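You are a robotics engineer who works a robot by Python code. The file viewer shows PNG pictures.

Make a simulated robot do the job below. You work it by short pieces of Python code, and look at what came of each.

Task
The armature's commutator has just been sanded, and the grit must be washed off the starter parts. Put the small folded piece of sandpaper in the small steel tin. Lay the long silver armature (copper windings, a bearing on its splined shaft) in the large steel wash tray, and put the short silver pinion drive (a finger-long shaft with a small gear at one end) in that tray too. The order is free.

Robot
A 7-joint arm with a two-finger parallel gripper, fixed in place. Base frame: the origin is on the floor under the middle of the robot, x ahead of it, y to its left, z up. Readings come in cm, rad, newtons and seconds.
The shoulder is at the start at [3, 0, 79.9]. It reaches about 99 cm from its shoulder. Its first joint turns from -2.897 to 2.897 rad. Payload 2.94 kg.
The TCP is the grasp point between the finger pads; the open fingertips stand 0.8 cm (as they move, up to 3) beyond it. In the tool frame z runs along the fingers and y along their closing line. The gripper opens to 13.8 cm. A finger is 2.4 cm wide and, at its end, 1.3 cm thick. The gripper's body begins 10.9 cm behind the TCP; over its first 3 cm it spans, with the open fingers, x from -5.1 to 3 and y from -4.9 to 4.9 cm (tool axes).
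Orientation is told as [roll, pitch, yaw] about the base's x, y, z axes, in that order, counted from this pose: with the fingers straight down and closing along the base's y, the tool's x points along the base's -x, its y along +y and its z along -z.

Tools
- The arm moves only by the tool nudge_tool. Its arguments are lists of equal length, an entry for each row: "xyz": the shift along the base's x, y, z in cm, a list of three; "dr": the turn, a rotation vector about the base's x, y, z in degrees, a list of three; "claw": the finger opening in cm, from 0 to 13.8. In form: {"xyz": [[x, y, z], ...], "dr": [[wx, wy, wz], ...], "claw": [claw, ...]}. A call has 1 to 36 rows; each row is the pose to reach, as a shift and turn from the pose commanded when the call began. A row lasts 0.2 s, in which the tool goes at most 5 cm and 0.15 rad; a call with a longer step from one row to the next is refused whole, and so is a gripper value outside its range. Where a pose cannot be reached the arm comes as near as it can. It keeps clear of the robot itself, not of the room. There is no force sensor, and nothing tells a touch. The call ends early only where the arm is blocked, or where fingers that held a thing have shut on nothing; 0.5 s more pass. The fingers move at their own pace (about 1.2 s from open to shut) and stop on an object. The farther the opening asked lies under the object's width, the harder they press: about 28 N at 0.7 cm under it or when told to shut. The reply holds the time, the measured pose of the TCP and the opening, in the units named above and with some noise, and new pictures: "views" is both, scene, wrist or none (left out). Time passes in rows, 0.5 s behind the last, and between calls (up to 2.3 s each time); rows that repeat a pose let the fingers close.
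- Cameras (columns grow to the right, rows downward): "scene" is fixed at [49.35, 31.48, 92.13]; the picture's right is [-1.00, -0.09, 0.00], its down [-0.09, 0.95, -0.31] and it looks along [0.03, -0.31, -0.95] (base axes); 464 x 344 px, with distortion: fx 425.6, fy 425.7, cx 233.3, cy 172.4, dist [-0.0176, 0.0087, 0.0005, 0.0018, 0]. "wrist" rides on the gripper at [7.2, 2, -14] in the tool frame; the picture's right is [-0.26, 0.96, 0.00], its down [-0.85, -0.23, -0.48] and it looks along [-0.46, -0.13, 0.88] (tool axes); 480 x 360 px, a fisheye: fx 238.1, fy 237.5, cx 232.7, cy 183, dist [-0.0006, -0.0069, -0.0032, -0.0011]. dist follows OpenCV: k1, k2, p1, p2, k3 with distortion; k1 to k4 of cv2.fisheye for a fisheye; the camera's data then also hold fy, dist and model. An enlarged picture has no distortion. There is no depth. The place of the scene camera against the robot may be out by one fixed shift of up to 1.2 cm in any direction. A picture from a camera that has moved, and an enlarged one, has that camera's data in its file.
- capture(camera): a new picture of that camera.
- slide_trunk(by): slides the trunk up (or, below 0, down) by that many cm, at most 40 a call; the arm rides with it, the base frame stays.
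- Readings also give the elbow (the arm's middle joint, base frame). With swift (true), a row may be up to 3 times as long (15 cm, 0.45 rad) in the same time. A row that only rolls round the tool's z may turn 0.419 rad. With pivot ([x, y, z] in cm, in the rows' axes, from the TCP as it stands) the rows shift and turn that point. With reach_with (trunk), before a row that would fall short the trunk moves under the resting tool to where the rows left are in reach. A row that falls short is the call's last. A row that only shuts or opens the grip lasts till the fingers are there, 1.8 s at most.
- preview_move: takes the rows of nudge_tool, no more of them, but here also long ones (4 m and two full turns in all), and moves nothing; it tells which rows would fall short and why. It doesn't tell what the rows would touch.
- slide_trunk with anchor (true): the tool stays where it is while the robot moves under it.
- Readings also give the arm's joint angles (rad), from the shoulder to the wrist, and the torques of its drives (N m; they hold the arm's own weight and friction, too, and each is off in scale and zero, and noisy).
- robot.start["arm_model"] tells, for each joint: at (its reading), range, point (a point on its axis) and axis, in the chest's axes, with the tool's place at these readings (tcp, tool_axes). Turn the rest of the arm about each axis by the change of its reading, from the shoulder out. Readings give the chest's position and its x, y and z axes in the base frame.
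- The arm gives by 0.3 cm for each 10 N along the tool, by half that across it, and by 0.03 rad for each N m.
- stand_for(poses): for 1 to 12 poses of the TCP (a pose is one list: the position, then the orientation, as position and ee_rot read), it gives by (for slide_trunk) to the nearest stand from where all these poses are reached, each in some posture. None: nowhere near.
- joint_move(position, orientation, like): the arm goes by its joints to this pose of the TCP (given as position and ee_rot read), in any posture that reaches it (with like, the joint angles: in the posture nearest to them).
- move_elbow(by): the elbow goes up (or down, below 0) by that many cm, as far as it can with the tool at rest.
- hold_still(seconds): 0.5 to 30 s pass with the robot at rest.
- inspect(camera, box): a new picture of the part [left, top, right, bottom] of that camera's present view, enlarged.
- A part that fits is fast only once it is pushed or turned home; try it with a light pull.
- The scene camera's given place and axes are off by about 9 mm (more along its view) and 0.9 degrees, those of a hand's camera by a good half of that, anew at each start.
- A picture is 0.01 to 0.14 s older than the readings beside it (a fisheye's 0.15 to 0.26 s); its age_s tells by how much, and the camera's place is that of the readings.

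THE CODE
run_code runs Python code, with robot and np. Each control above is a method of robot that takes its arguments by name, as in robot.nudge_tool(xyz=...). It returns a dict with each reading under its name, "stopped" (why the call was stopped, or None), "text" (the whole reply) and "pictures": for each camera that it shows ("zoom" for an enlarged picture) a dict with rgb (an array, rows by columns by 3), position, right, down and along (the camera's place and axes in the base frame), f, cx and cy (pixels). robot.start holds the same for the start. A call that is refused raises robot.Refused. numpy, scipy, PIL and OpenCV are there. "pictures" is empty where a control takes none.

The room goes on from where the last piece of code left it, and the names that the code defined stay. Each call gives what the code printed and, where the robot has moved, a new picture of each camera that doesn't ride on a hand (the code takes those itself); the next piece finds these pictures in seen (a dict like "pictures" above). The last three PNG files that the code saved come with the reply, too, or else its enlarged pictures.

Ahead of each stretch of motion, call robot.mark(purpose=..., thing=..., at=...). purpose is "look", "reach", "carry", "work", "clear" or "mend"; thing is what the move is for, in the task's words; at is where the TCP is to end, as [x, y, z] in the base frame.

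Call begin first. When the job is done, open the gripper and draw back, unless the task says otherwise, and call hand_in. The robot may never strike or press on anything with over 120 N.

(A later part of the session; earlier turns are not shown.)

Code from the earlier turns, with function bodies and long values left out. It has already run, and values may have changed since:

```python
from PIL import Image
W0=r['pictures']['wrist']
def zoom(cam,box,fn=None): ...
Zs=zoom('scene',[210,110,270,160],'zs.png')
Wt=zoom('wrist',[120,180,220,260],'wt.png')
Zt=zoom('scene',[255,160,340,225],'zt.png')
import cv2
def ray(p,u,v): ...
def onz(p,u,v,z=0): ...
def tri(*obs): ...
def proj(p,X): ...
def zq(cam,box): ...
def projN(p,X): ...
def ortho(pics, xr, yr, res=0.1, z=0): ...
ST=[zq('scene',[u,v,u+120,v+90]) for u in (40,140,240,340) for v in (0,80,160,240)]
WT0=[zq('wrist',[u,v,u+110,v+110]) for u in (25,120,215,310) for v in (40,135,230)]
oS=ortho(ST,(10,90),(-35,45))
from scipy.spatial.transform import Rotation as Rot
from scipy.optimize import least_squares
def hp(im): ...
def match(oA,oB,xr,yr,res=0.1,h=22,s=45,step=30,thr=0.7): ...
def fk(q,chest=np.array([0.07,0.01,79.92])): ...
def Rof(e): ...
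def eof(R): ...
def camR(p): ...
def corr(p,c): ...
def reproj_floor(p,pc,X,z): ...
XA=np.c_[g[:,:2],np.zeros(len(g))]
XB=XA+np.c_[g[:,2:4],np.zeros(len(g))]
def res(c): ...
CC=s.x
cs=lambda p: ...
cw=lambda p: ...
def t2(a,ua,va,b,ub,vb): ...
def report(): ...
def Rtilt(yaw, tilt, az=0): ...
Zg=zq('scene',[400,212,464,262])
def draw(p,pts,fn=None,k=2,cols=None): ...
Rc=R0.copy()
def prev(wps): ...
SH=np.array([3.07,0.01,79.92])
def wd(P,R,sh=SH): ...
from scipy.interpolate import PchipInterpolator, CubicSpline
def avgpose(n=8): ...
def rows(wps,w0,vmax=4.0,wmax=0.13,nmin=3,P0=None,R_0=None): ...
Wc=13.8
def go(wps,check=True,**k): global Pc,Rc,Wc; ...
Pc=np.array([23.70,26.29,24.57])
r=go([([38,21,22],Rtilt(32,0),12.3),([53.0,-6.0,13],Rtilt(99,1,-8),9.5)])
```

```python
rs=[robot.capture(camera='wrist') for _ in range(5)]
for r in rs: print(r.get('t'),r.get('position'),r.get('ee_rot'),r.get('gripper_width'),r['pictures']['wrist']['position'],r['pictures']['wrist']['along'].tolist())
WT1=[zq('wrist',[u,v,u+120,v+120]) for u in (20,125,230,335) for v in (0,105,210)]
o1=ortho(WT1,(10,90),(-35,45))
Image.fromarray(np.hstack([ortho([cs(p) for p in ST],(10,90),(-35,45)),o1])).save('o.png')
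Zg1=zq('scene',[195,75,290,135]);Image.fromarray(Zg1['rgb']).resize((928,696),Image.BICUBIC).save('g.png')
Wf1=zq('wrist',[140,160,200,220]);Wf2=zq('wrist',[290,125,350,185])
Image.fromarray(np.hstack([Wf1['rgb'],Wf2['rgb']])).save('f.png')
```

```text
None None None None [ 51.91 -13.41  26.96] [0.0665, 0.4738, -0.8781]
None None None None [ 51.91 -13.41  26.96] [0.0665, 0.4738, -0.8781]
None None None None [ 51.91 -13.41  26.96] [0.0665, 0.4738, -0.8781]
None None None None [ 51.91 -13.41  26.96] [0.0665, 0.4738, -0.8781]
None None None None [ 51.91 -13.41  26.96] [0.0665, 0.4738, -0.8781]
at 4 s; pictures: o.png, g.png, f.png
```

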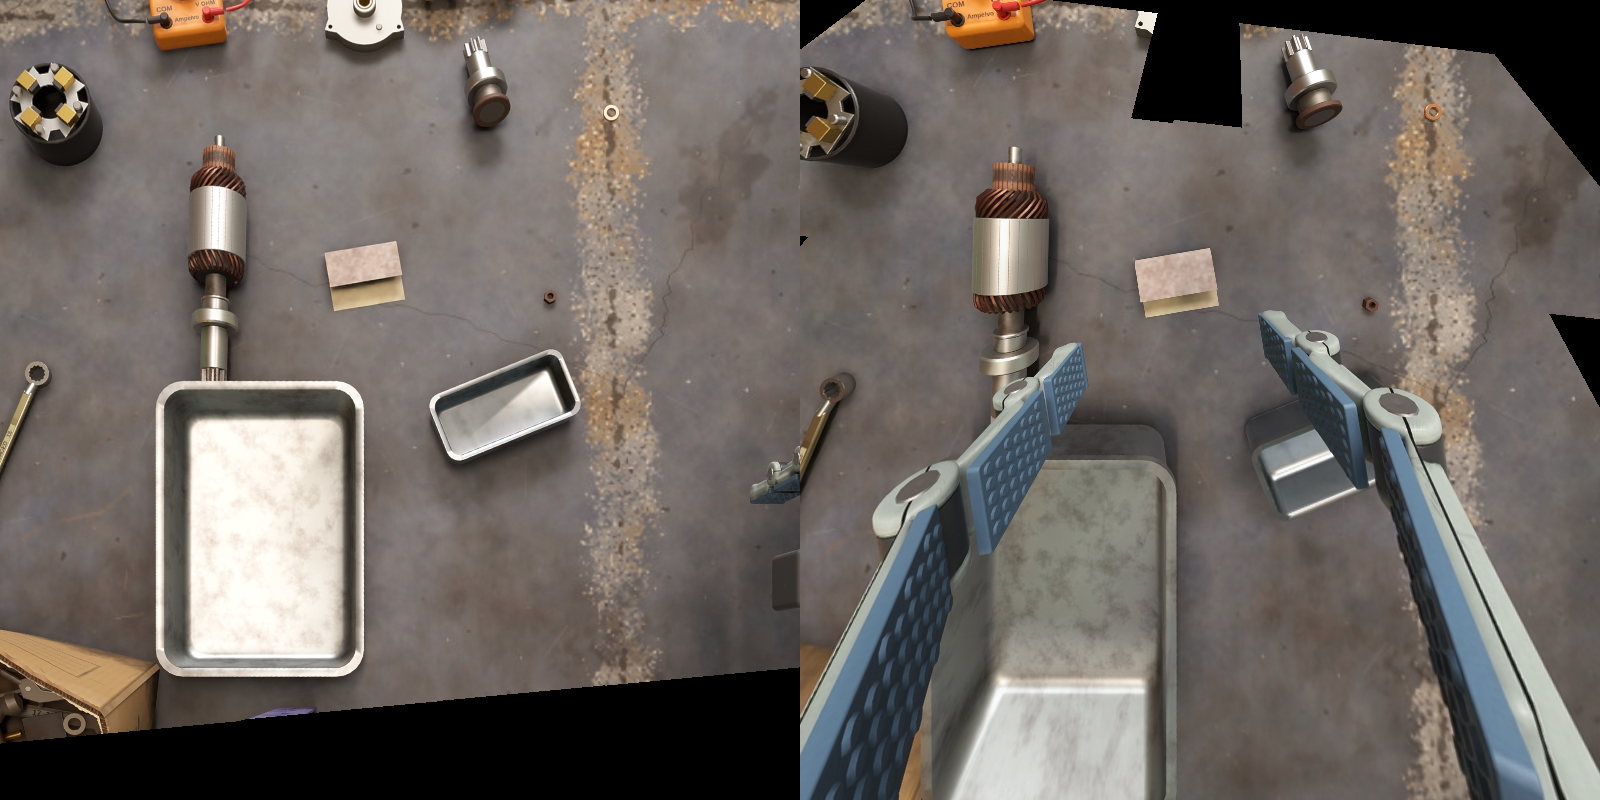

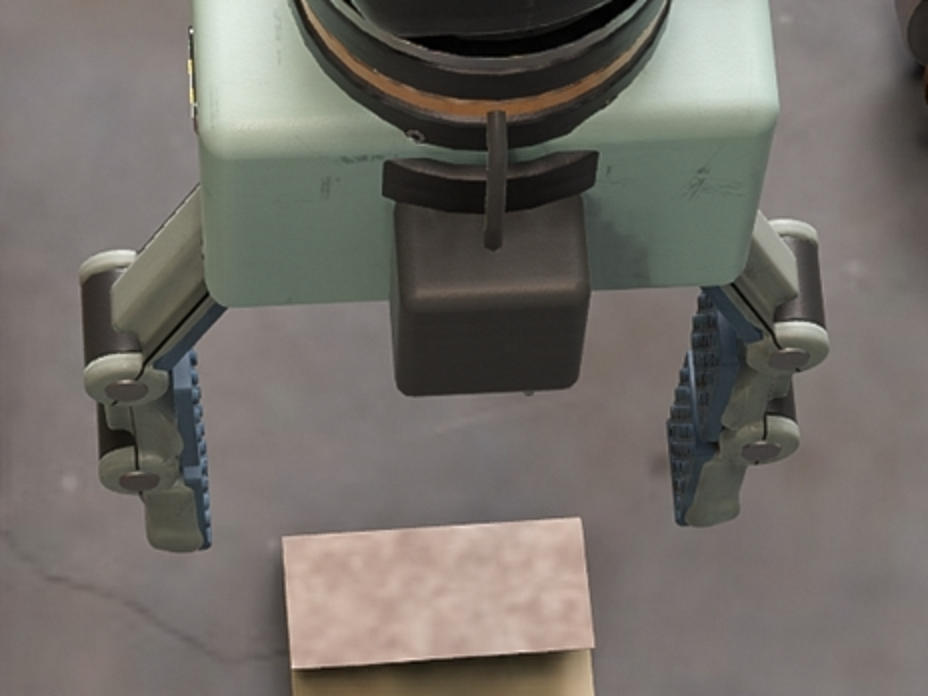

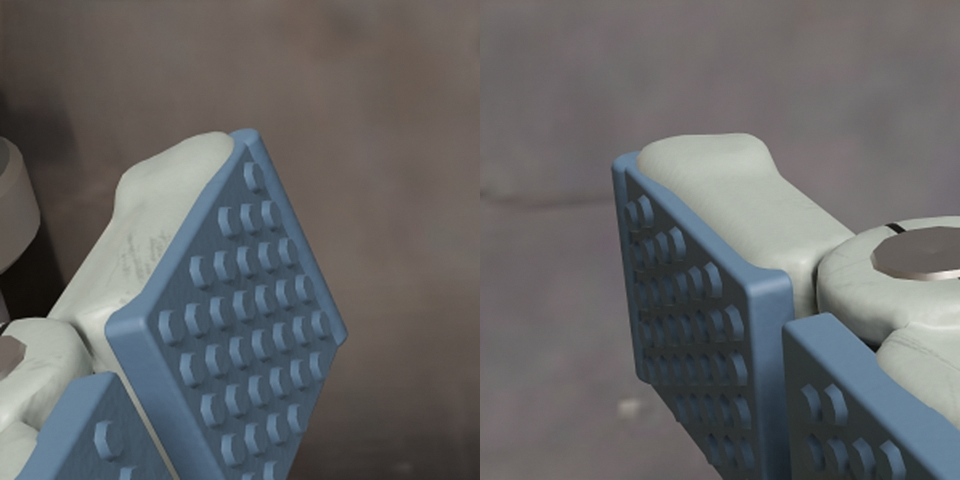

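```python
XR,YR=(10,90),(-35,45)
VIEWS=[dict(p=WT0[0],A=XA,B=XB)]
def addview(WT):
    o=ortho(WT,XR,YR);M=match(oS,o,XR,YR,step=20,thr=0.68,h=18);M=M[M[:,5]<20]
    H,inl=cv2.findHomography(M[:,:2],M[:,:2]+M[:,2:4],cv2.RANSAC,0.07);g=M[inl.ravel()>0]
    print('matches',len(M),len(g),g[:,2:4].mean(0))
    A=np.c_[g[:,:2],np.zeros(len(g))];VIEWS.append(dict(p=WT[0],A=A,B=A+np.c_[g[:,2:4],np.zeros(len(g))]))
addview(WT1)
TP=[(np.array([23.65,26.31,24.59]),Rof([.001,.001,0])),(np.array([53.04,-6.14,13.01]),Rof([-0.016,0.002,1.725]))]
FO=[(0,'w',Wt,118,108,1,-1),(0,'w',Wt,183,230,-1,-1),(0,'w',W0,346,142.3,1,1),(0,'w',W0,346.3,176,-1,1),
    (0,'s',Zg,71,244.5,-1,-1),(0,'s',Zg,180.5,254.5,1,-1),
    (1,'w',Wf1,256,130,1,-1),(1,'w',Wf1,347,342,-1,-1),(1,'w',Wf2,133,163,1,1),(1,'w',Wf2,157,378,-1,1),
    (1,'s',Zg1,104,274,-1,-1),(1,'s',Zg1,338.5,262.5,-1,1)]
def vcam(p,c,i):
    q=corr(p,c[6:12]);n=c[17+6*i:23+6*i];Rn=Rot.from_rotvec(n[3:]).as_matrix();T=TP[i][0]
    q['position']=T+n[:3]+Rn@(q['position']-T)
    for k in('right','down','along'): q[k]=Rn@q[k]
    return q
def res(c,zs=0.5):
    E=[]
    for i,V in enumerate(VIEWS):
        a=reproj_floor(ST[0],corr(ST[0],c[:6]),V['A'],c[12]);b=reproj_floor(V['p'],vcam(V['p'],c,i),V['B'],c[12])
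        e=(a-b)[:,:2].ravel()/0.05;E.append(np.sign(e)*np.sqrt(2*np.log1p(e*e/2)))
    for i,k,p,u,v,sx,sy in FO:
        n=c[17+6*i:23+6*i];T,R=TP[i]
        X=T+n[:3]+Rot.from_rotvec(n[3:]).as_matrix()@R@np.array([sx*(1.17+c[13]),sy*([13.8,9.62][i]/2+c[14]),[0.8+c[15],2.1+c[16]][i]])
        o,d=ray(vcam(p,c,i) if k=='w' else corr(p,c[:6]),u,v);E.append(np.cross(X-o,d)/0.06)
    N=c[17:].reshape(-1,6)
    return np.r_[np.concatenate(E),c[:3]/0.9,c[3:6]/0.01,c[6:9]/0.35,c[9:12]/0.006,c[12]/zs,c[13]/0.05,(c[14]-0.05)/0.1,c[15]/0.1,c[16]/0.5,(N[:,:3]/0.05).ravel(),(N[:,3:]/0.0015).ravel()]
def fit(zs=0.5):
    global CC
    n=len(VIEWS);sc=np.r_[1,1,1,.01,.01,.01,1,1,1,.01,.01,.01,1,1,1,1,1,np.tile([.1,.1,.1,.002,.002,.002],n)]
    x0=np.zeros(17+6*n);x0[:len(CC)]=CC
    s=least_squares(res,x0,x_scale=sc,args=(zs,));CC=s.x;sd=np.sqrt(np.diag(np.linalg.inv(s.jac.T@s.jac)))
    print('cost',s.cost,'scene',CC[:3],np.degrees(CC[3:6]),'wrist',CC[6:9],np.degrees(CC[9:12]),'floor',CC[12],sd[12],'fing',CC[13:17]);print(CC[17:].reshape(-1,6)*[1,1,1,57,57,57])
fit()
cv=lambda p,i:vcam(p,CC,i)
cw=lambda p:cv(p,0)
report()
Ws1=zq('wrist',[190,75,290,165]);Wa1=zq('wrist',[50,25,180,225])
draw(Ws1,[],'a.png');draw(Wa1,[],'b.png')
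```

```text
matches 515 363 [0.58 1.18]
cost 145.2790643570242 scene [-1.78  0.21  2.01] [-0.15  0.13 -0.06] wrist [-0.65 -0.55  1.23] [ 0.   -0.13 -0.06] floor -0.000781930165166684 0.1114668598012764 fing [ 0.05  0.07 -0.13 -0.08]
[[ 0.   -0.02  0.07 -0.04  0.01 -0.  ]
 [-0.01  0.02 -0.06  0.03  0.02 -0.01]]
paper base -x (array([49.09, -4.88,  0.1 ]), [0.02, 0.02])
paper base +x (array([55.99, -3.71,  0.18]), [0.02, 0.02])
flap +x (array([56.32, -5.58,  1.32]), [0.0, 0.0])
fold +x (array([56.91, -8.89,  1.02]), [0.13, 0.13])
pinion end (array([ 40.85, -21.73,   2.55]), [0.0, 0.0])
arm tip (array([ 66.68, -19.33,   2.63]), [0.05, 0.05])
tin (array([44.43, 11.61,  4.01]), [0.02, 0.02]) (array([46.73,  5.92,  3.44]), [0.08, 0.08])
tray (array([53.7 ,  5.37,  5.47]), [0.08, 0.08])
at 4 s; pictures: a.png, b.png
```

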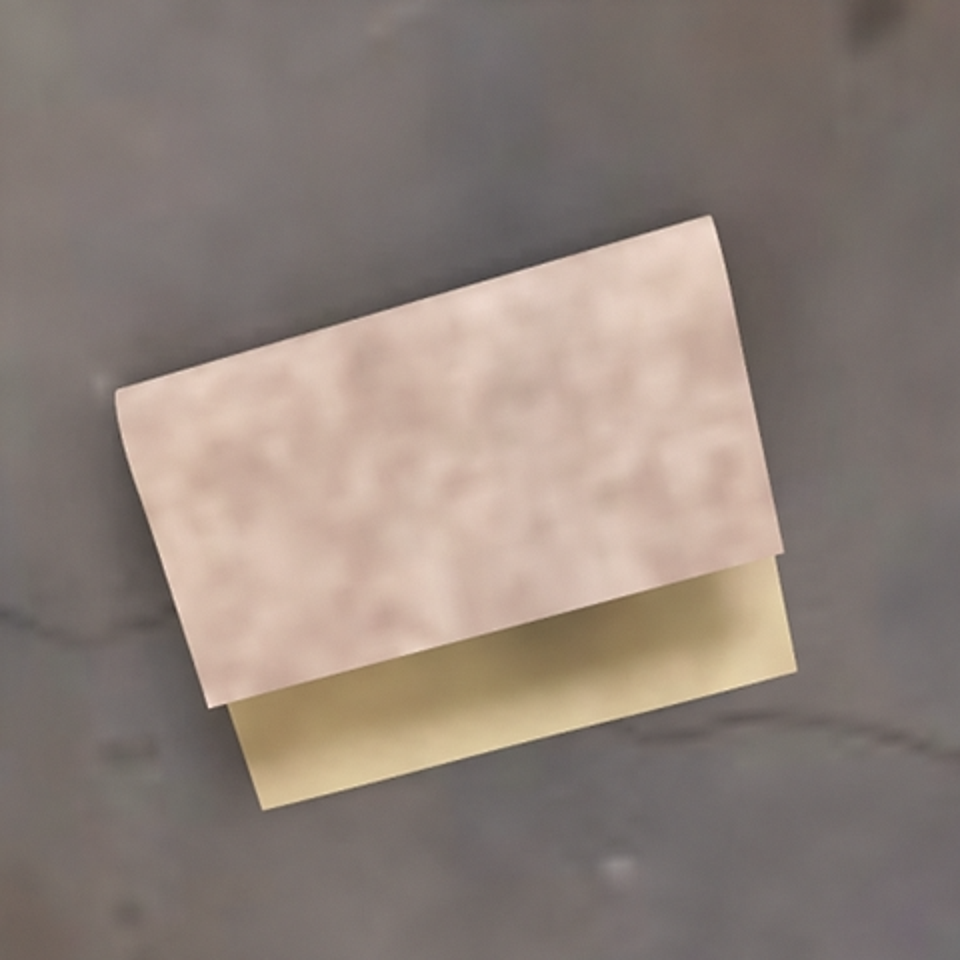

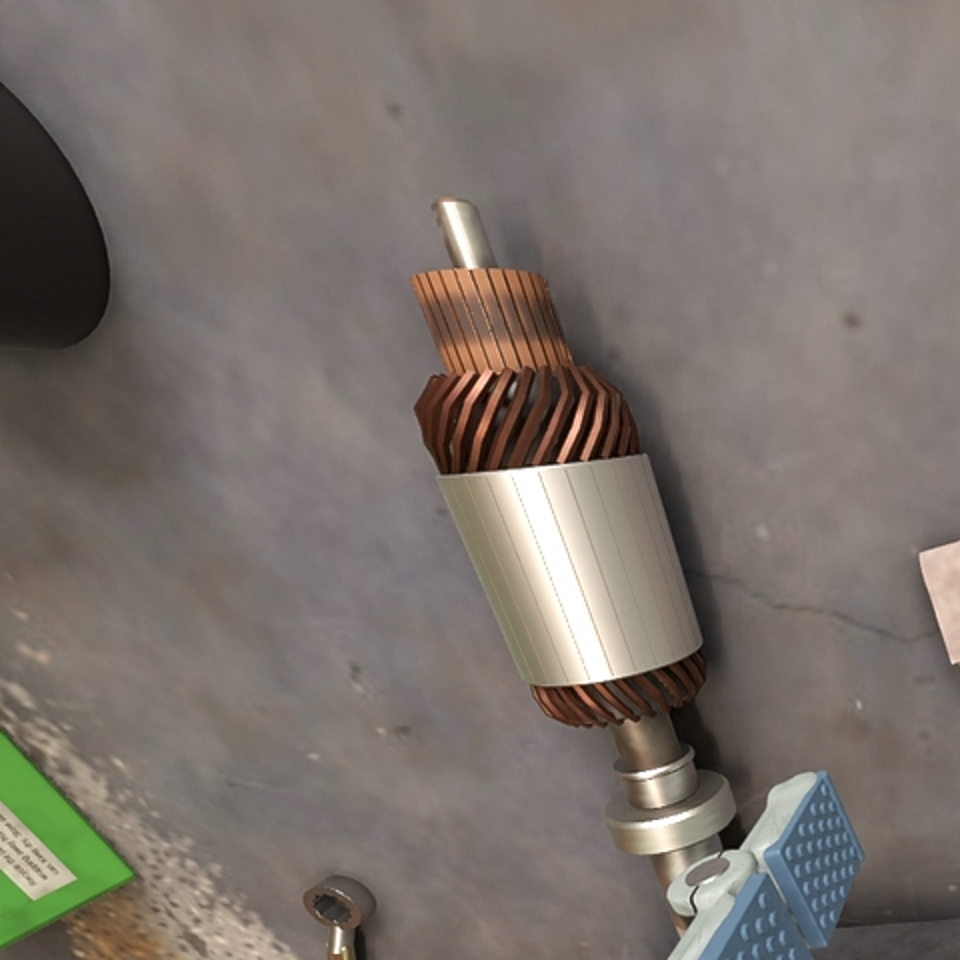

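```python
c1=lambda p:cv(p,1)
pp={}
for nm,a,b in (('base-x',(345,247),(797,671)),('base+x',(131,261),(262,810)),('flap+x',(126,194),(208,708)),('flap-x',(342,179),(784,553)),('fold+x',(120,100),(116,390)),('fold-x',(332,86),(712,214))):
    pp[nm]=tri((cs(Zs),*a),(c1(Ws1),b[0]/2,b[1]/2));print(nm,pp[nm])
print('fold extreme',onz(c1(Ws1),58,195,0.6),onz(c1(Ws1),356,107,0.6))
Wt1=zq('wrist',[285,185,375,270])
ims=[]
for z in (3.5,):
    ims=[ortho([p],(31,49),(-1,15),0.035,z) for p in (cs(Zt),cw(Wt),c1(Wt1))]
Image.fromarray(np.hstack(ims)).save('a.png')
```

```text
base-x (array([49.07, -4.92,  0.05]), [0.0, 0.0])
base+x (array([56.  , -3.77,  0.06]), [0.01, 0.01])
flap+x (array([56.32, -5.6 ,  1.28]), [0.0, 0.0])
flap-x (array([49.38, -6.77,  1.32]), [0.01, 0.01])
fold+x (array([56.9 , -9.25,  0.5 ]), [0.01, 0.01])
fold-x (array([ 49.96, -10.42,   0.49]), [0.01, 0.01])
fold extreme [56.89 -9.27  0.6 ] [ 49.98 -10.43   0.6 ]
at 4 s; pictures: a.png
```

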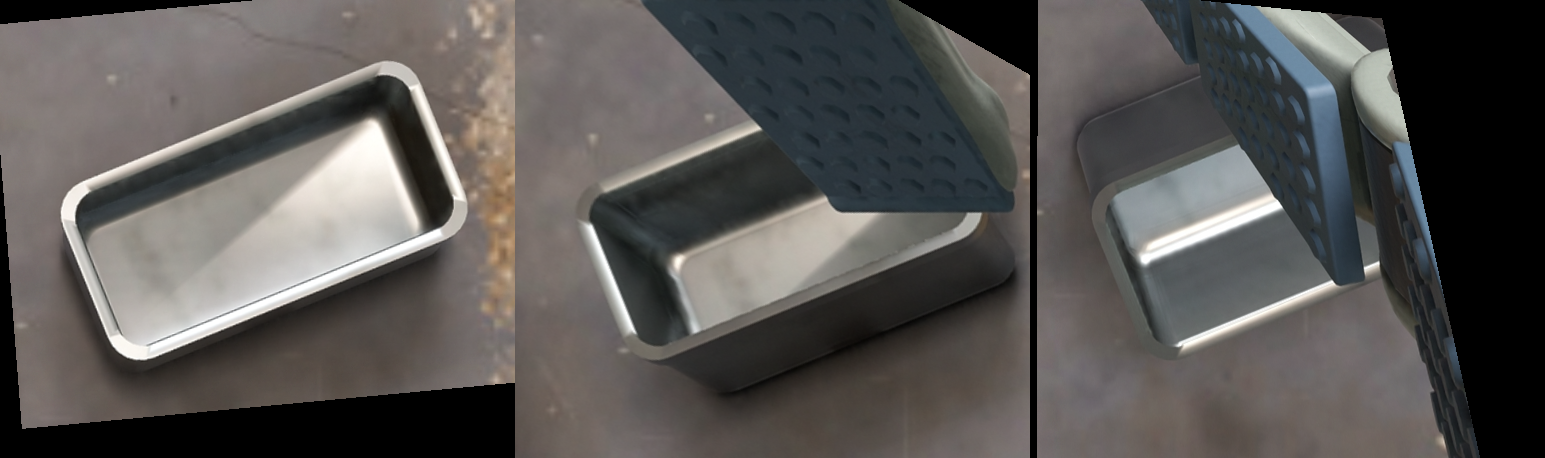

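```python
def orthoF(p,c,ang,hx,hy,res,z,grid=1):
    a=np.radians(ang);ex=np.array([np.cos(a),np.sin(a),0]);ey=np.array([-np.sin(a),np.cos(a),0])
    xs=np.arange(hx,-hx,-res);ys=np.arange(-hy,hy,res);X,Y=np.meshgrid(xs,ys)
    P=np.array([c[0],c[1],z])+X[...,None]*ex+Y[...,None]*ey
    uv=np.nan_to_num(projN(p,P),nan=-100).astype(np.float32)
    im=cv2.remap(p['rgb'],uv[...,0],uv[...,1],cv2.INTER_CUBIC)
    if grid:
        for gx in np.arange(-int(hx),int(hx)+1,grid):
            for gy in np.arange(-int(hy),int(hy)+1,grid):
                cv2.circle(im,(int(round((hx-gx)/res)),int(round((gy+hy)/res))),2 if gx==0 or gy==0 else 1,(255,0,0),-1)
    return im
tc=[49-264.5*.035,-1+210.5*.035];print(tc)
im=np.vstack([np.hstack([orthoF(p,tc,22.3,8,4.5,0.025,z) for z in (3.5,0.1)]) for p in (cs(Zt),cw(Wt),c1(Wt1))])
Image.fromarray(im).save('a.png')
```

```text
[39.7425, 6.367500000000001]
at 4 s; pictures: a.png
```

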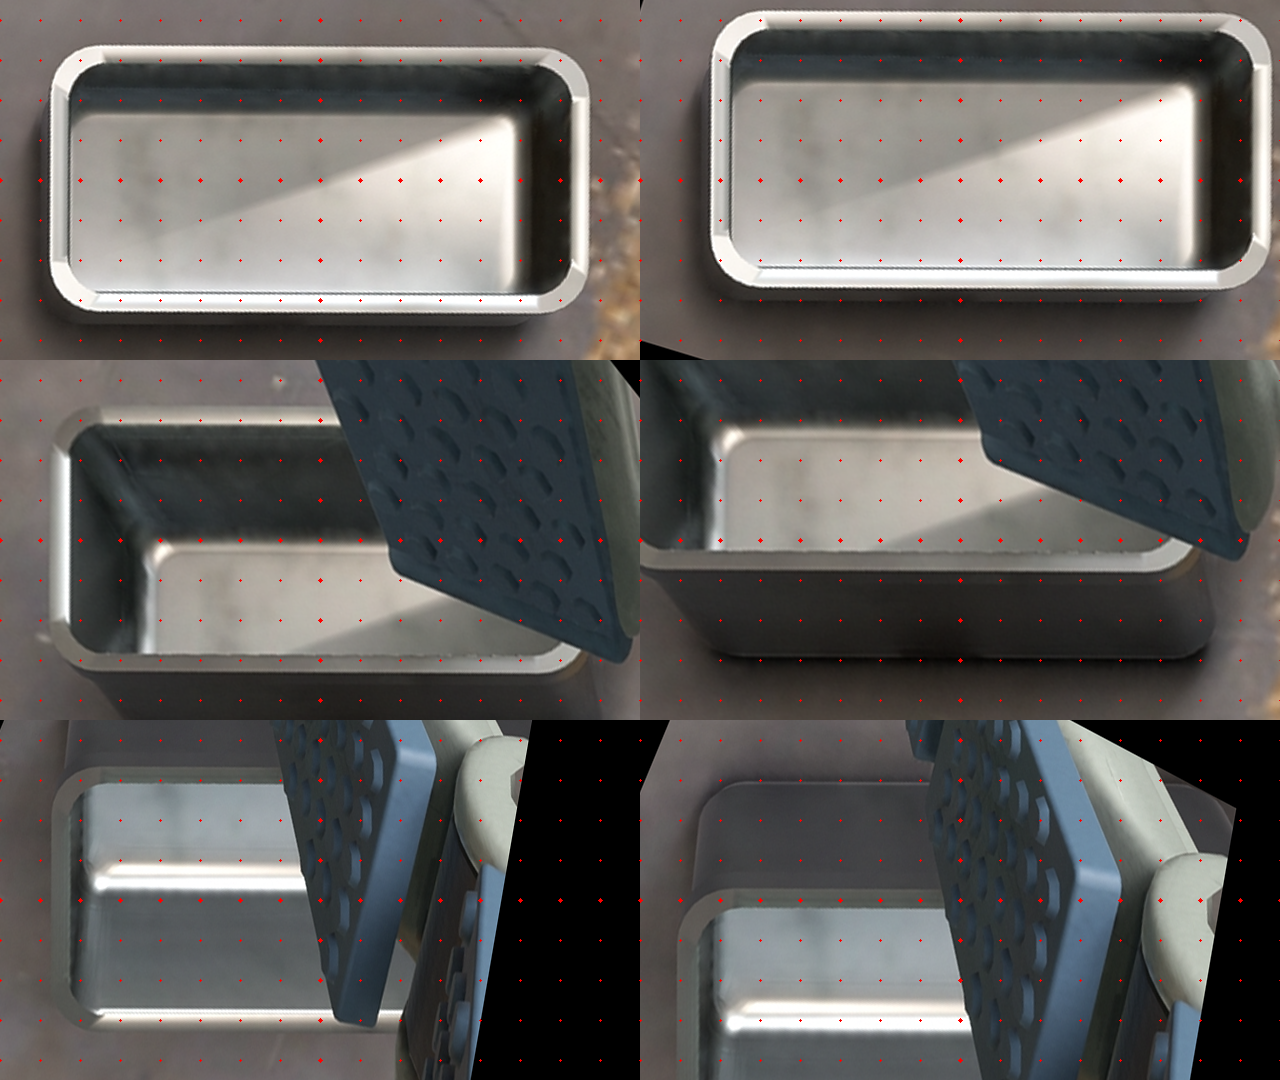

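```python
robot.mark(purpose='reach',thing='small folded piece of sandpaper',at=[53.1,-7.9,2.9])
r=robot.slide_trunk(by=-1.9);print(r['text'])
dz=r['chest position'][2]-79.92;Pc=Pc+[0,0,dz]
Rp=Rtilt(99.5,1.5,9.5)
r=go([([53.12,-7.9,2.95],Rp,8.8)],vmax=3)
if r:
    W2=robot.capture(camera='wrist')['pictures']['wrist']
    Image.fromarray(W2['rgb']).resize((960,720),Image.LANCZOS).save('w.png')
    Zg2=zq('scene',[200,95,285,160]);draw(Zg2,[],'g.png')
```

```text
t: 4.7
position: [53.11, -6.07, 11.12]
ee_rot: [-0.017, 0.001, 1.724]
gripper_width: 9.65
joint angles: [0.302, 1.714, 0.272, 1.124, -0.771, 0.384, -1.339]
joint torques: [-0.95, -18.47, 1.52, -2.64, -0.12, -0.14, 0.07]
elbow: [36.78, -9.41, 69.53]
trunk travel left (down, up): [0.0, 45.3]
chest position: [-0.06, -0.05, 77.95]
chest axes: [[1.0, 0.0, 0.0], [0.0, 1.0, 0.0], [0.0, 0.0, 1.0]]
5 rows; cmd [53.12 -7.9   2.95] [-0.026, 0.0, 1.737]
t: 6.0
position: [53.15, -7.86, 3.07]
ee_rot: [-0.026, 0.002, 1.733]
gripper_width: 8.96
joint angles: [0.335, 2.026, 0.389, 0.686, -0.756, 0.499, -1.564]
joint torques: [-1.54, -18.58, 1.08, -2.84, -0.21, -0.18, 0.12]
elbow: [32.58, -8.71, 59.18]
joints allow a turn about the tool's z of: [5.236, -1.571]
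trunk travel left (down, up): [0.0, 45.3]
chest position: [-0.06, -0.05, 77.95]
chest axes: [[1.0, 0.0, 0.0], [0.0, 1.0, 0.0], [0.0, 0.0, 1.0]]
at 6 s; pictures: scene, w.png, g.png
```

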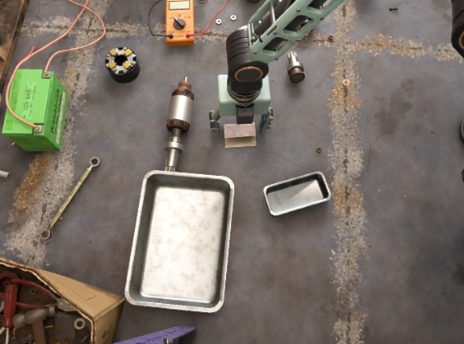

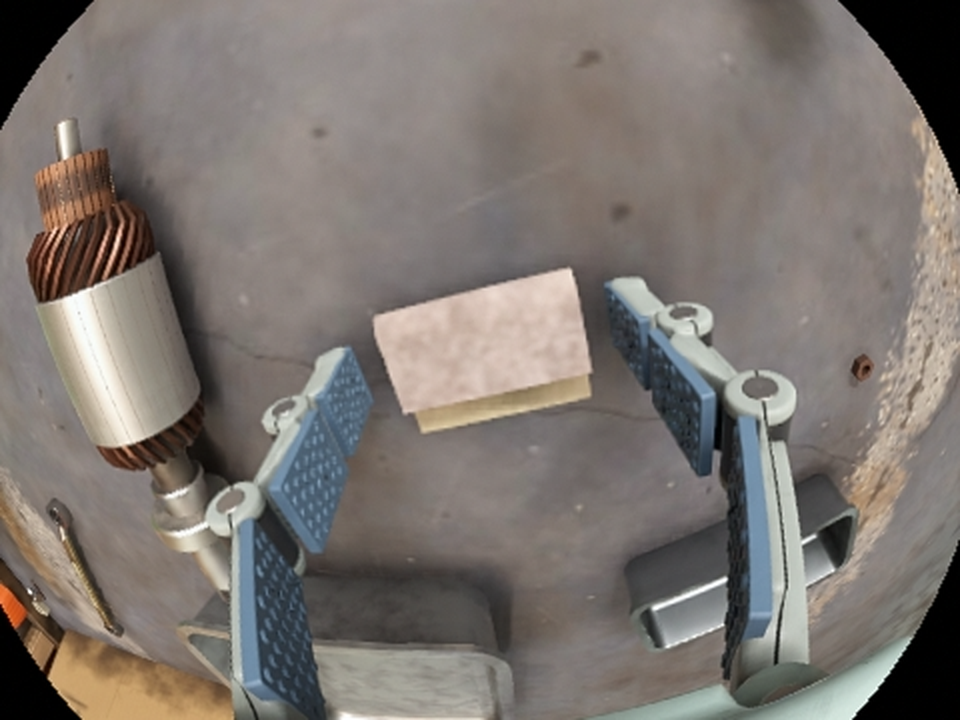

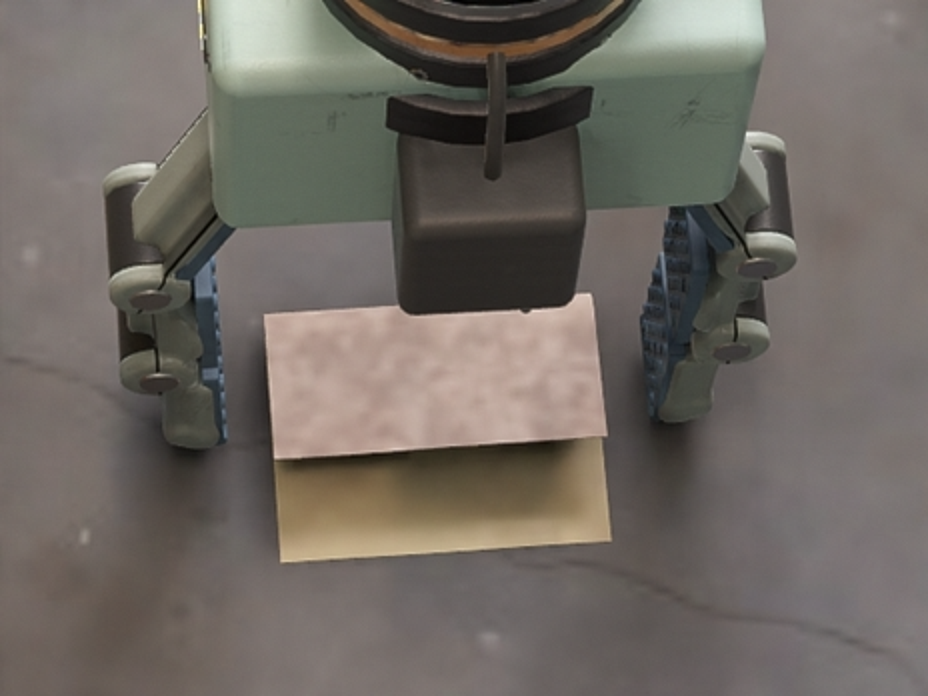

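```python
def newview(r,use=True):
    WT=[zq('wrist',[u,v,u+120,v+120]) for u in (20,125,230,335) for v in (0,105,210)]
    TP.append((np.array(r['position']),Rof(r['ee_rot'])));addview(WT);fit();return len(TP)-1,WT
i2,WT2=newview(r)
Wa2=zq('wrist',[10,50,125,200]);Wb2=zq('wrist',[40,190,150,330])
def raw(wps):
    global Pc,Rc,Wc
    r=robot.nudge_tool(xyz=[list(np.array(p,float)-Pc) for p,R,w in wps],dr=[list(Rot.from_matrix(R@Rc.T).as_rotvec(degrees=True)) for p,R,w in wps],claw=[w for p,R,w in wps])
    Pc,Rc,Wc=np.array(wps[-1][0],float),wps[-1][1],wps[-1][2]
    print('cmd',Pc,eof(Rc).round(3).tolist());print(r['text']);return r
P=Pc+[0,0,-0.17]
r=raw([(P,Rc,7.8),(P,Rc,6.45)])
Ws3=zq('wrist',[170,110,330,240]);draw(Ws3,[],'w.png')
draw(zq('scene',[200,95,285,160]),[],'g.png')
```

```text
matches 353 195 [0.64 1.71]
cost 197.2305793732533 scene [-1.84  0.24  1.94] [-0.15  0.15 -0.09] wrist [-0.66 -0.56  1.18] [-0.02 -0.09 -0.06] floor -0.09460152594312374 0.10678250920500991 fing [ 0.05  0.09 -0.13 -0.08]
[[-0.02  0.01  0.02 -0.06  0.05  0.01]
 [ 0.02  0.02 -0.15 -0.01 -0.01  0.01]
 [-0.01 -0.03  0.14  0.07  0.05 -0.02]]
cmd [53.12 -7.9   2.78] [-0.026, 0.0, 1.737]
t: 6.8
position: [53.02, -7.87, 3.01]
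ee_rot: [-0.026, 0.004, 1.733]
gripper_width: 6.61
joint angles: [0.332, 2.033, 0.393, 0.672, -0.754, 0.504, -1.567]
joint torques: [-1.56, -17.65, 1.45, -3.32, -0.14, -0.17, 0.08]
elbow: [32.46, -8.86, 59.2]
joints allow a turn about the tool's z of: [5.236, -1.396]
trunk travel left (down, up): [0.0, 45.3]
chest position: [-0.06, -0.05, 77.96]
chest axes: [[1.0, 0.0, 0.0], [0.0, 1.0, 0.0], [0.0, 0.0, 1.0]]
at 7 s; pictures: scene, w.png, g.png
```

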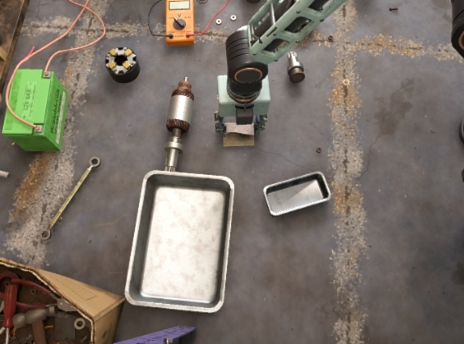

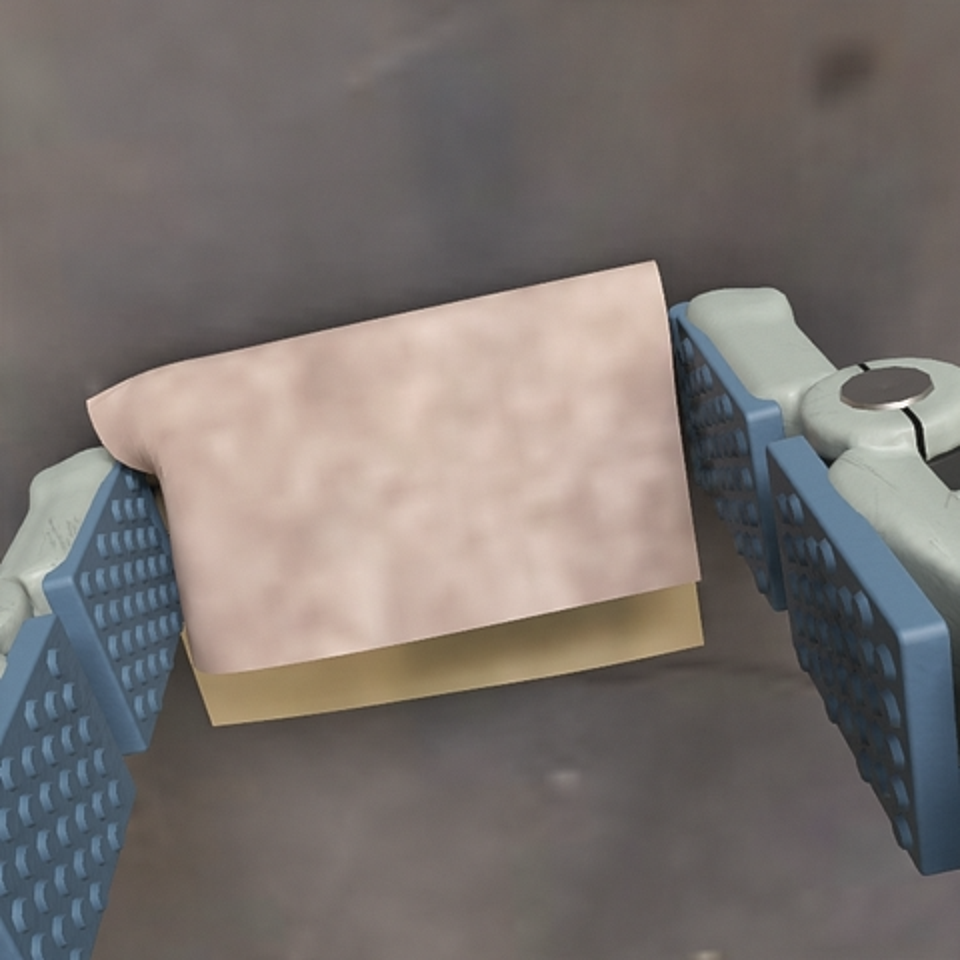

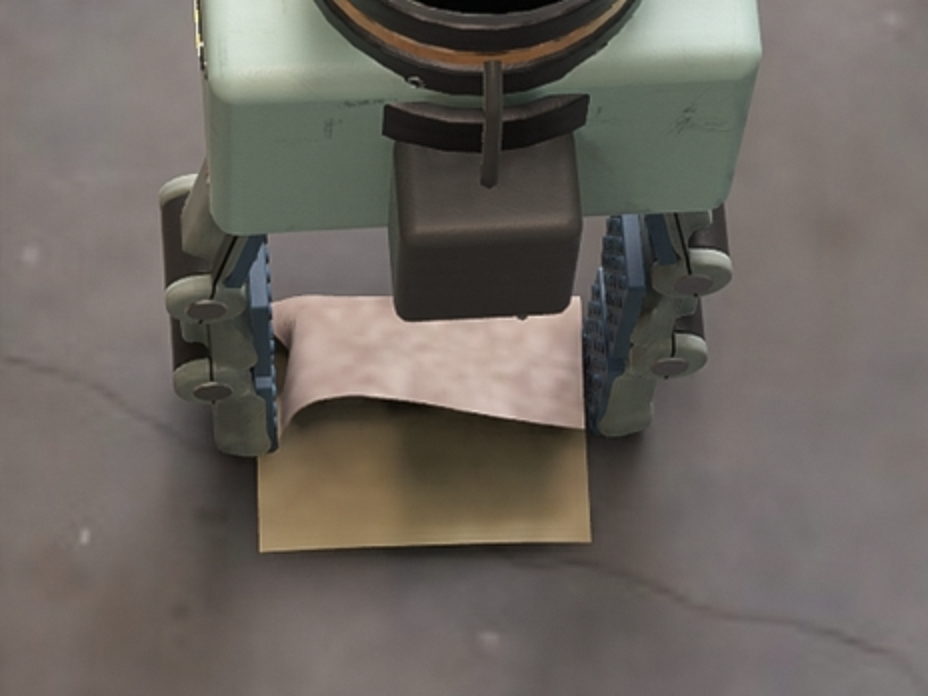

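```python
A1=zq('wrist',[165,150,225,210]);A2=zq('wrist',[265,130,325,200])
B1=zq('scene',[208,115,250,150]);B2=zq('scene',[235,115,277,150])
Image.fromarray(np.hstack([A1['rgb'],A2['rgb']])).resize((1440,720),Image.BICUBIC).save('a.png')
Image.fromarray(np.hstack([B1['rgb'],B2['rgb']])).resize((1856,696),Image.BICUBIC).save('b.png')
```

```text
at 7 s; pictures: a.png, b.png
```

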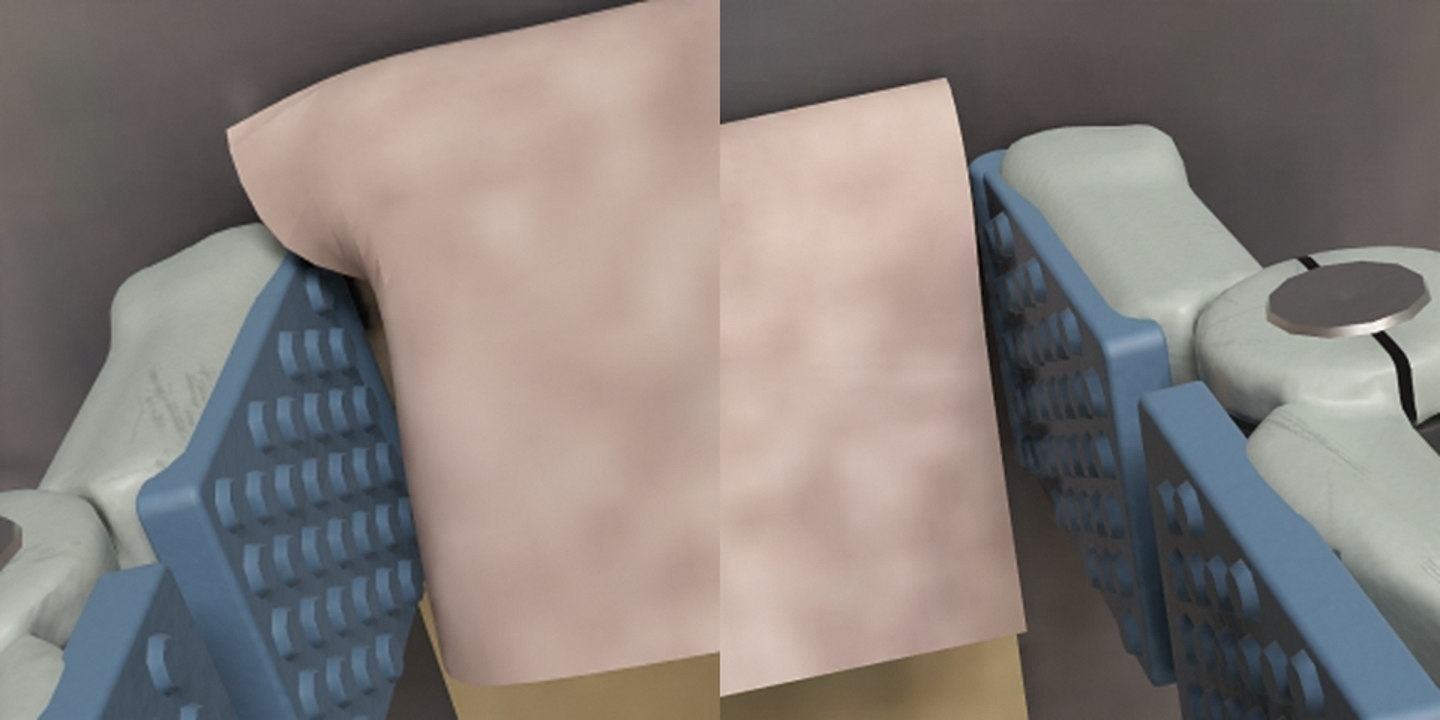

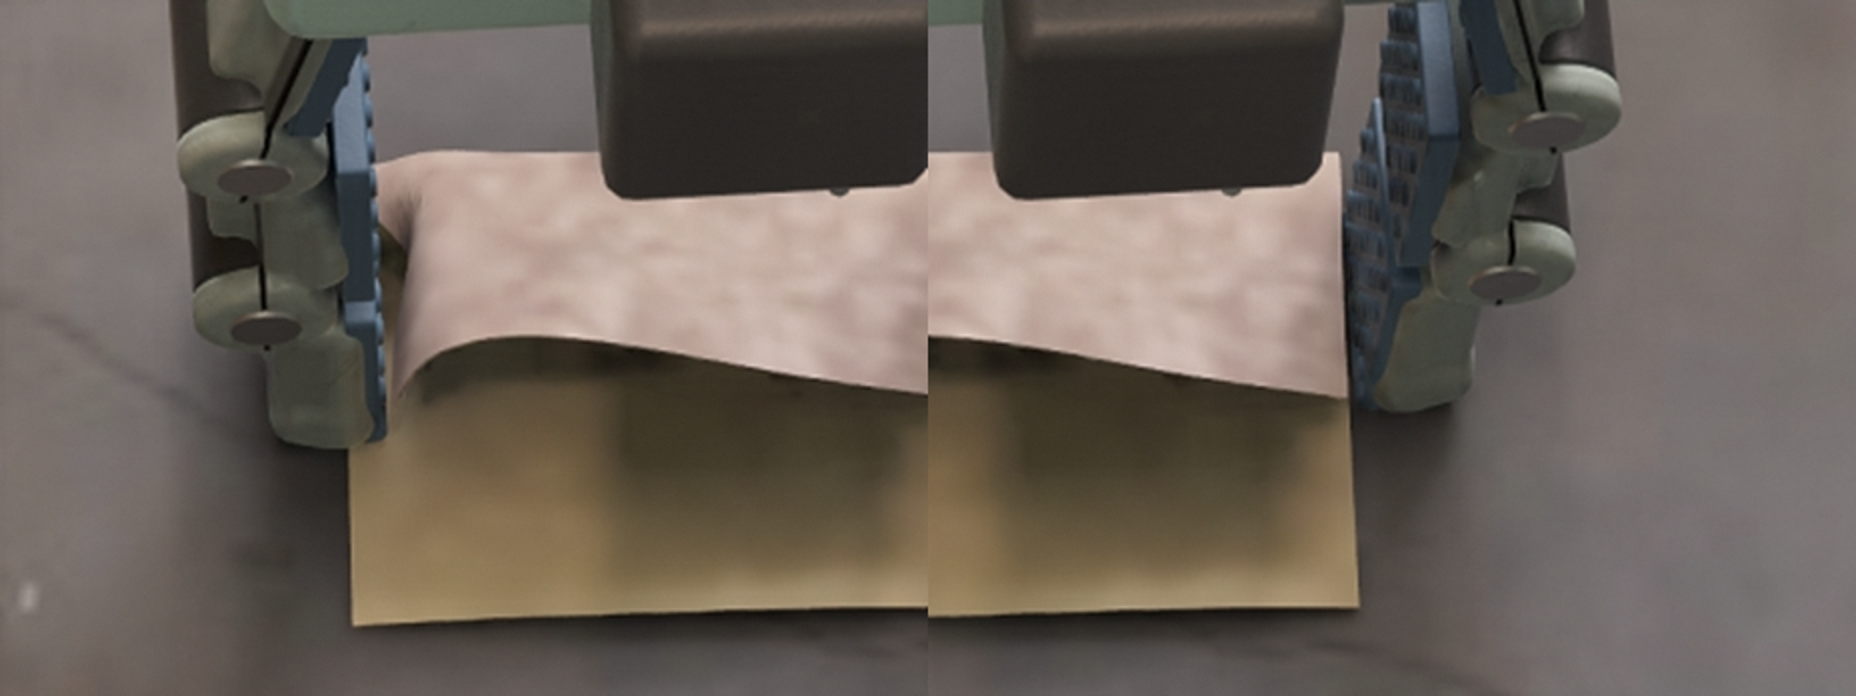

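```python
robot.mark(purpose='carry',thing='small folded piece of sandpaper',at=[39.7,6.4,5])
r=go([([52.6,-7.4,7.5],Rp,Wc)],vmax=2)
draw(zq('wrist',[170,110,330,240]),[],'w.png')
draw(zq('scene',[200,90,285,155]),[],'g.png')
```

```text
5 rows; cmd [52.6 -7.4  7.5] [-0.026, 0.0, 1.737]
t: 8.3
position: [52.56, -7.52, 7.67]
ee_rot: [-0.026, 0.004, 1.733]
gripper_width: 6.56
joint angles: [0.332, 1.822, 0.29, 0.998, -0.773, 0.391, -1.412]
joint torques: [-1.12, -18.37, 1.55, -2.42, -0.03, -0.14, 0.12]
elbow: [35.62, -10.31, 66.06]
joints allow a turn about the tool's z of: [5.585, -1.745]
trunk travel left (down, up): [0.0, 45.3]
chest position: [-0.06, -0.05, 77.95]
chest axes: [[1.0, 0.0, 0.0], [0.0, 1.0, 0.0], [0.0, 0.0, 1.0]]
at 8 s; pictures: scene, w.png, g.png
```

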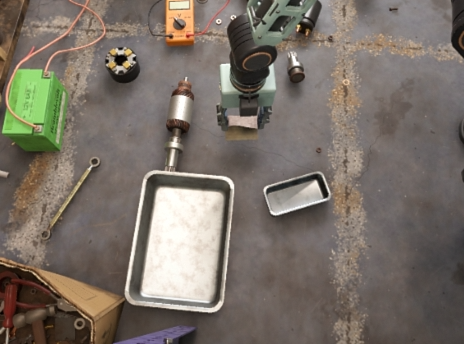

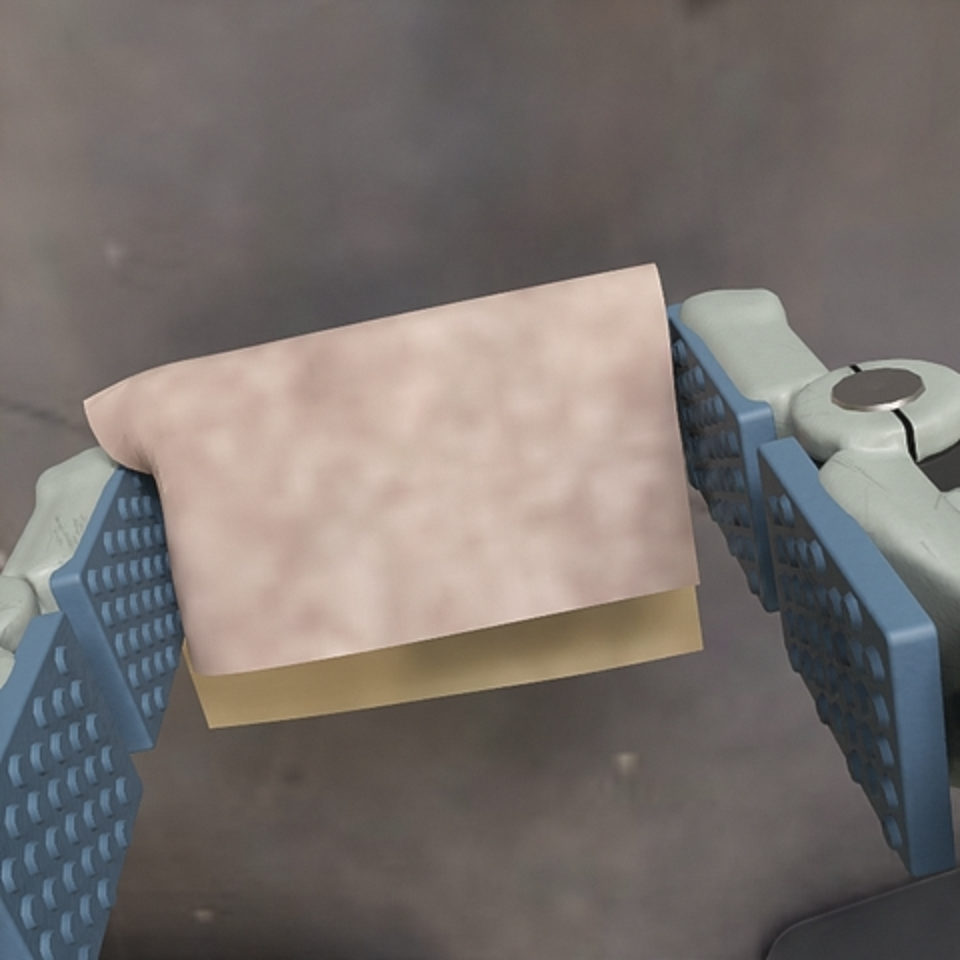

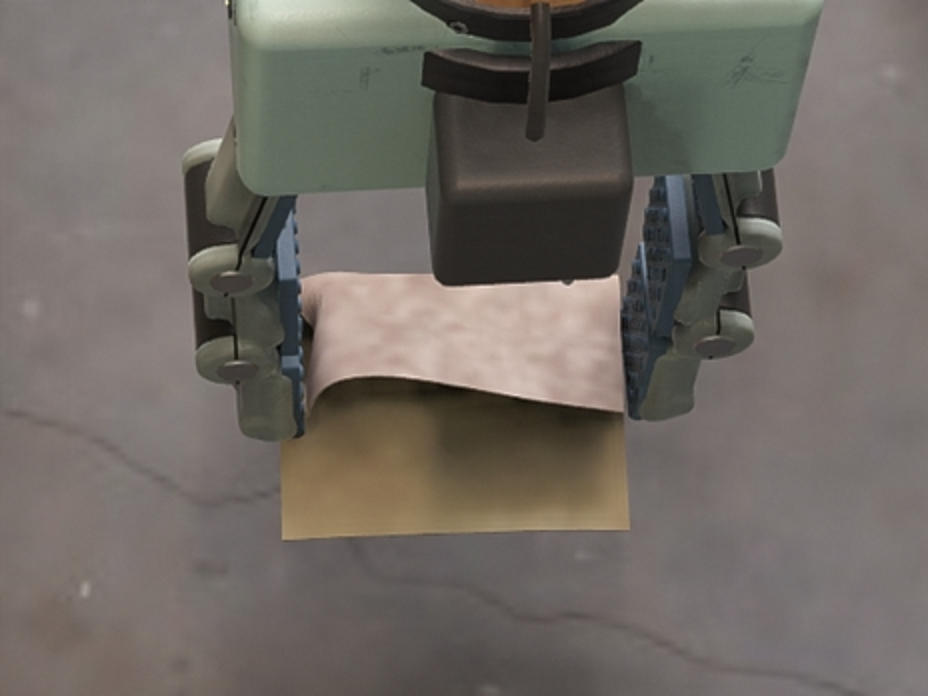

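```python
cw0=lambda p:corr(p,CC[6:12])
A=cw0(zq('wrist',[170,110,330,240]));B=cs(zq('scene',[200,90,285,155]))
T,R=np.array(r['position']),Rof(r['ee_rot'])
PL={}
for nm,a,b in (('free+x',(209,728),(282,540)),('free-x',(703,649),(630,529)),('flap-x',(700,583),(623,412)),('fold-x',(655,263),(619,274))):
    X,e=tri((A,a[0]/2,a[1]/2),(B,b[0]/2,b[1]/2));PL[nm]=R.T@(X-T);print(nm,X,e,PL[nm])
for z in (4.6,5,5.4): 
    X=R.T@(onz(A,42,200,z)-T);print('fold+x',X,np.linalg.norm(X-PL['fold-x']))
PL['fold+x']=R.T@(onz(A,42,200,5.1)-T)
TA=22.15;a=np.radians(TA);tex=np.array([np.cos(a),np.sin(a),0]);tey=np.array([-np.sin(a),np.cos(a),0])
def Rtin(roll,dy=0): return Rot.from_rotvec(-tex*np.radians(roll)).as_matrix()@Rtilt(90+TA+dy,0)
for roll in (0,20,28):
    print(roll,{k:(np.array([tex,tey,[0,0,1]])@Rtin(roll)@v).round(2).tolist() for k,v in PL.items()})
```

```text
free+x [55.98 -3.52  4.82] [0.05, 0.05] [-3.41 -3.94  2.94]
free-x [48.95 -4.38  4.92] [0.01, 0.01] [-3.7   3.13  2.66]
flap-x [49.3  -6.31  6.31] [0.0, 0.0] [-1.73  3.06  1.27]
fold-x [49.61 -9.96  5.01] [0.02, 0.02] [1.92 3.37 2.58]
fold+x [ 1.84 -3.97  3.18] 7.370841805888437
fold+x [ 1.98 -3.84  2.78] 7.21355609774153
fold+x [ 2.12 -3.7   2.38] 7.081069302430725
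0 {'free+x': [3.94, 3.41, -2.94], 'free-x': [-3.13, 3.7, -2.66], 'flap-x': [-3.06, 1.73, -1.27], 'fold-x': [-3.37, -1.92, -2.58], 'fold+x': [3.8, -2.01, -2.68]}
20 {'free+x': [3.94, 2.2, -3.92], 'free-x': [-3.13, 2.57, -3.76], 'flap-x': [-3.06, 1.19, -1.78], 'fold-x': [-3.37, -2.69, -1.77], 'fold+x': [3.8, -2.81, -1.83]}
28 {'free+x': [3.94, 1.63, -4.19], 'free-x': [-3.13, 2.02, -4.08], 'flap-x': [-3.06, 0.93, -1.93], 'fold-x': [-3.37, -2.91, -1.38], 'fold+x': [3.8, -3.03, -1.42]}
at 8 s; pictures: 240_zoom.png, 241_zoom.png
```

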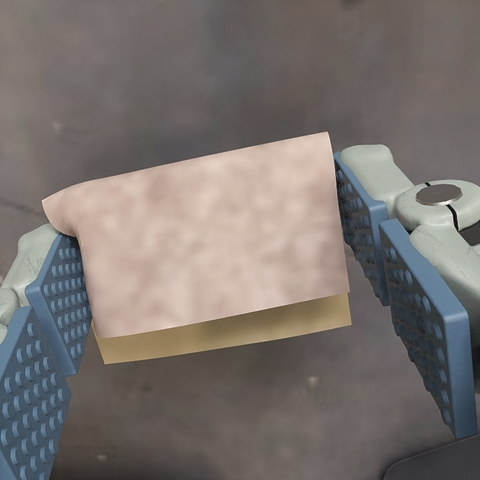

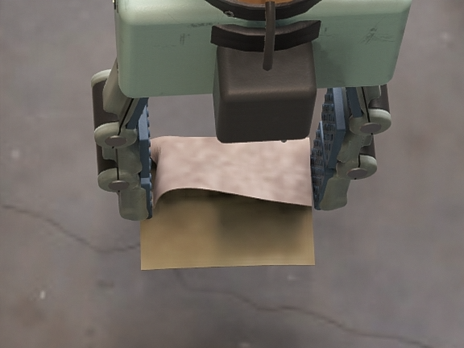

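```python
TC=np.array([39.78,6.33,0])
Rt=Rtin(27,1.7)
Ph=TC+0.55*tey-0.1*tex+[0,0,8.6]
r=go([([47.5,-1.8,10.3],Rot.from_rotvec(0.5*Rot.from_matrix(Rt@Rp.T).as_rotvec()).as_matrix()@Rp,Wc),(Ph,Rt,Wc)],vmax=2.8)
if r:
    A=cw0(zq('wrist',[120,80,380,290]));B=cs(zq('scene',[250,150,350,225]))
    draw(A,[],'w.png');draw(B,[],'g.png')
    T,R=np.array(r['position']),Rof(r['ee_rot'])
    print({k:(np.array([tex,tey,[0,0,1]])@(T+R@v-TC)).round(2).tolist() for k,v in PL.items()})
    Image.fromarray(orthoF(A,TC,TA,8,4.5,0.02,3.45)).save('a.png')
```

```text
10 rows; cmd [39.48  6.8   8.6 ] [0.015, 0.471, 1.991]
t: 10.5
position: [39.48, 6.71, 8.71]
ee_rot: [0.015, 0.471, 1.987]
gripper_width: 6.56
joint angles: [-0.873, 1.812, -0.342, 1.435, -0.504, 0.148, -0.56]
joint torques: [-0.56, -15.07, -4.26, 1.69, -0.1, 0.56, 0.05]
elbow: [25.56, 25.22, 66.05]
joints allow a turn about the tool's z of: [4.363, -2.967]
trunk travel left (down, up): [0.0, 45.3]
chest position: [-0.06, -0.05, 77.95]
chest axes: [[1.0, 0.0, 0.0], [0.0, 1.0, 0.0], [0.0, 0.0, 1.0]]
{'free+x': [3.71, 2.25, 4.5], 'free-x': [-3.36, 2.48, 4.7], 'flap-x': [-3.24, 1.36, 6.83], 'fold-x': [-3.46, -2.5, 7.33], 'fold+x': [3.72, -2.46, 7.19]}
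at 11 s; pictures: scene, w.png, g.png, a.png
```

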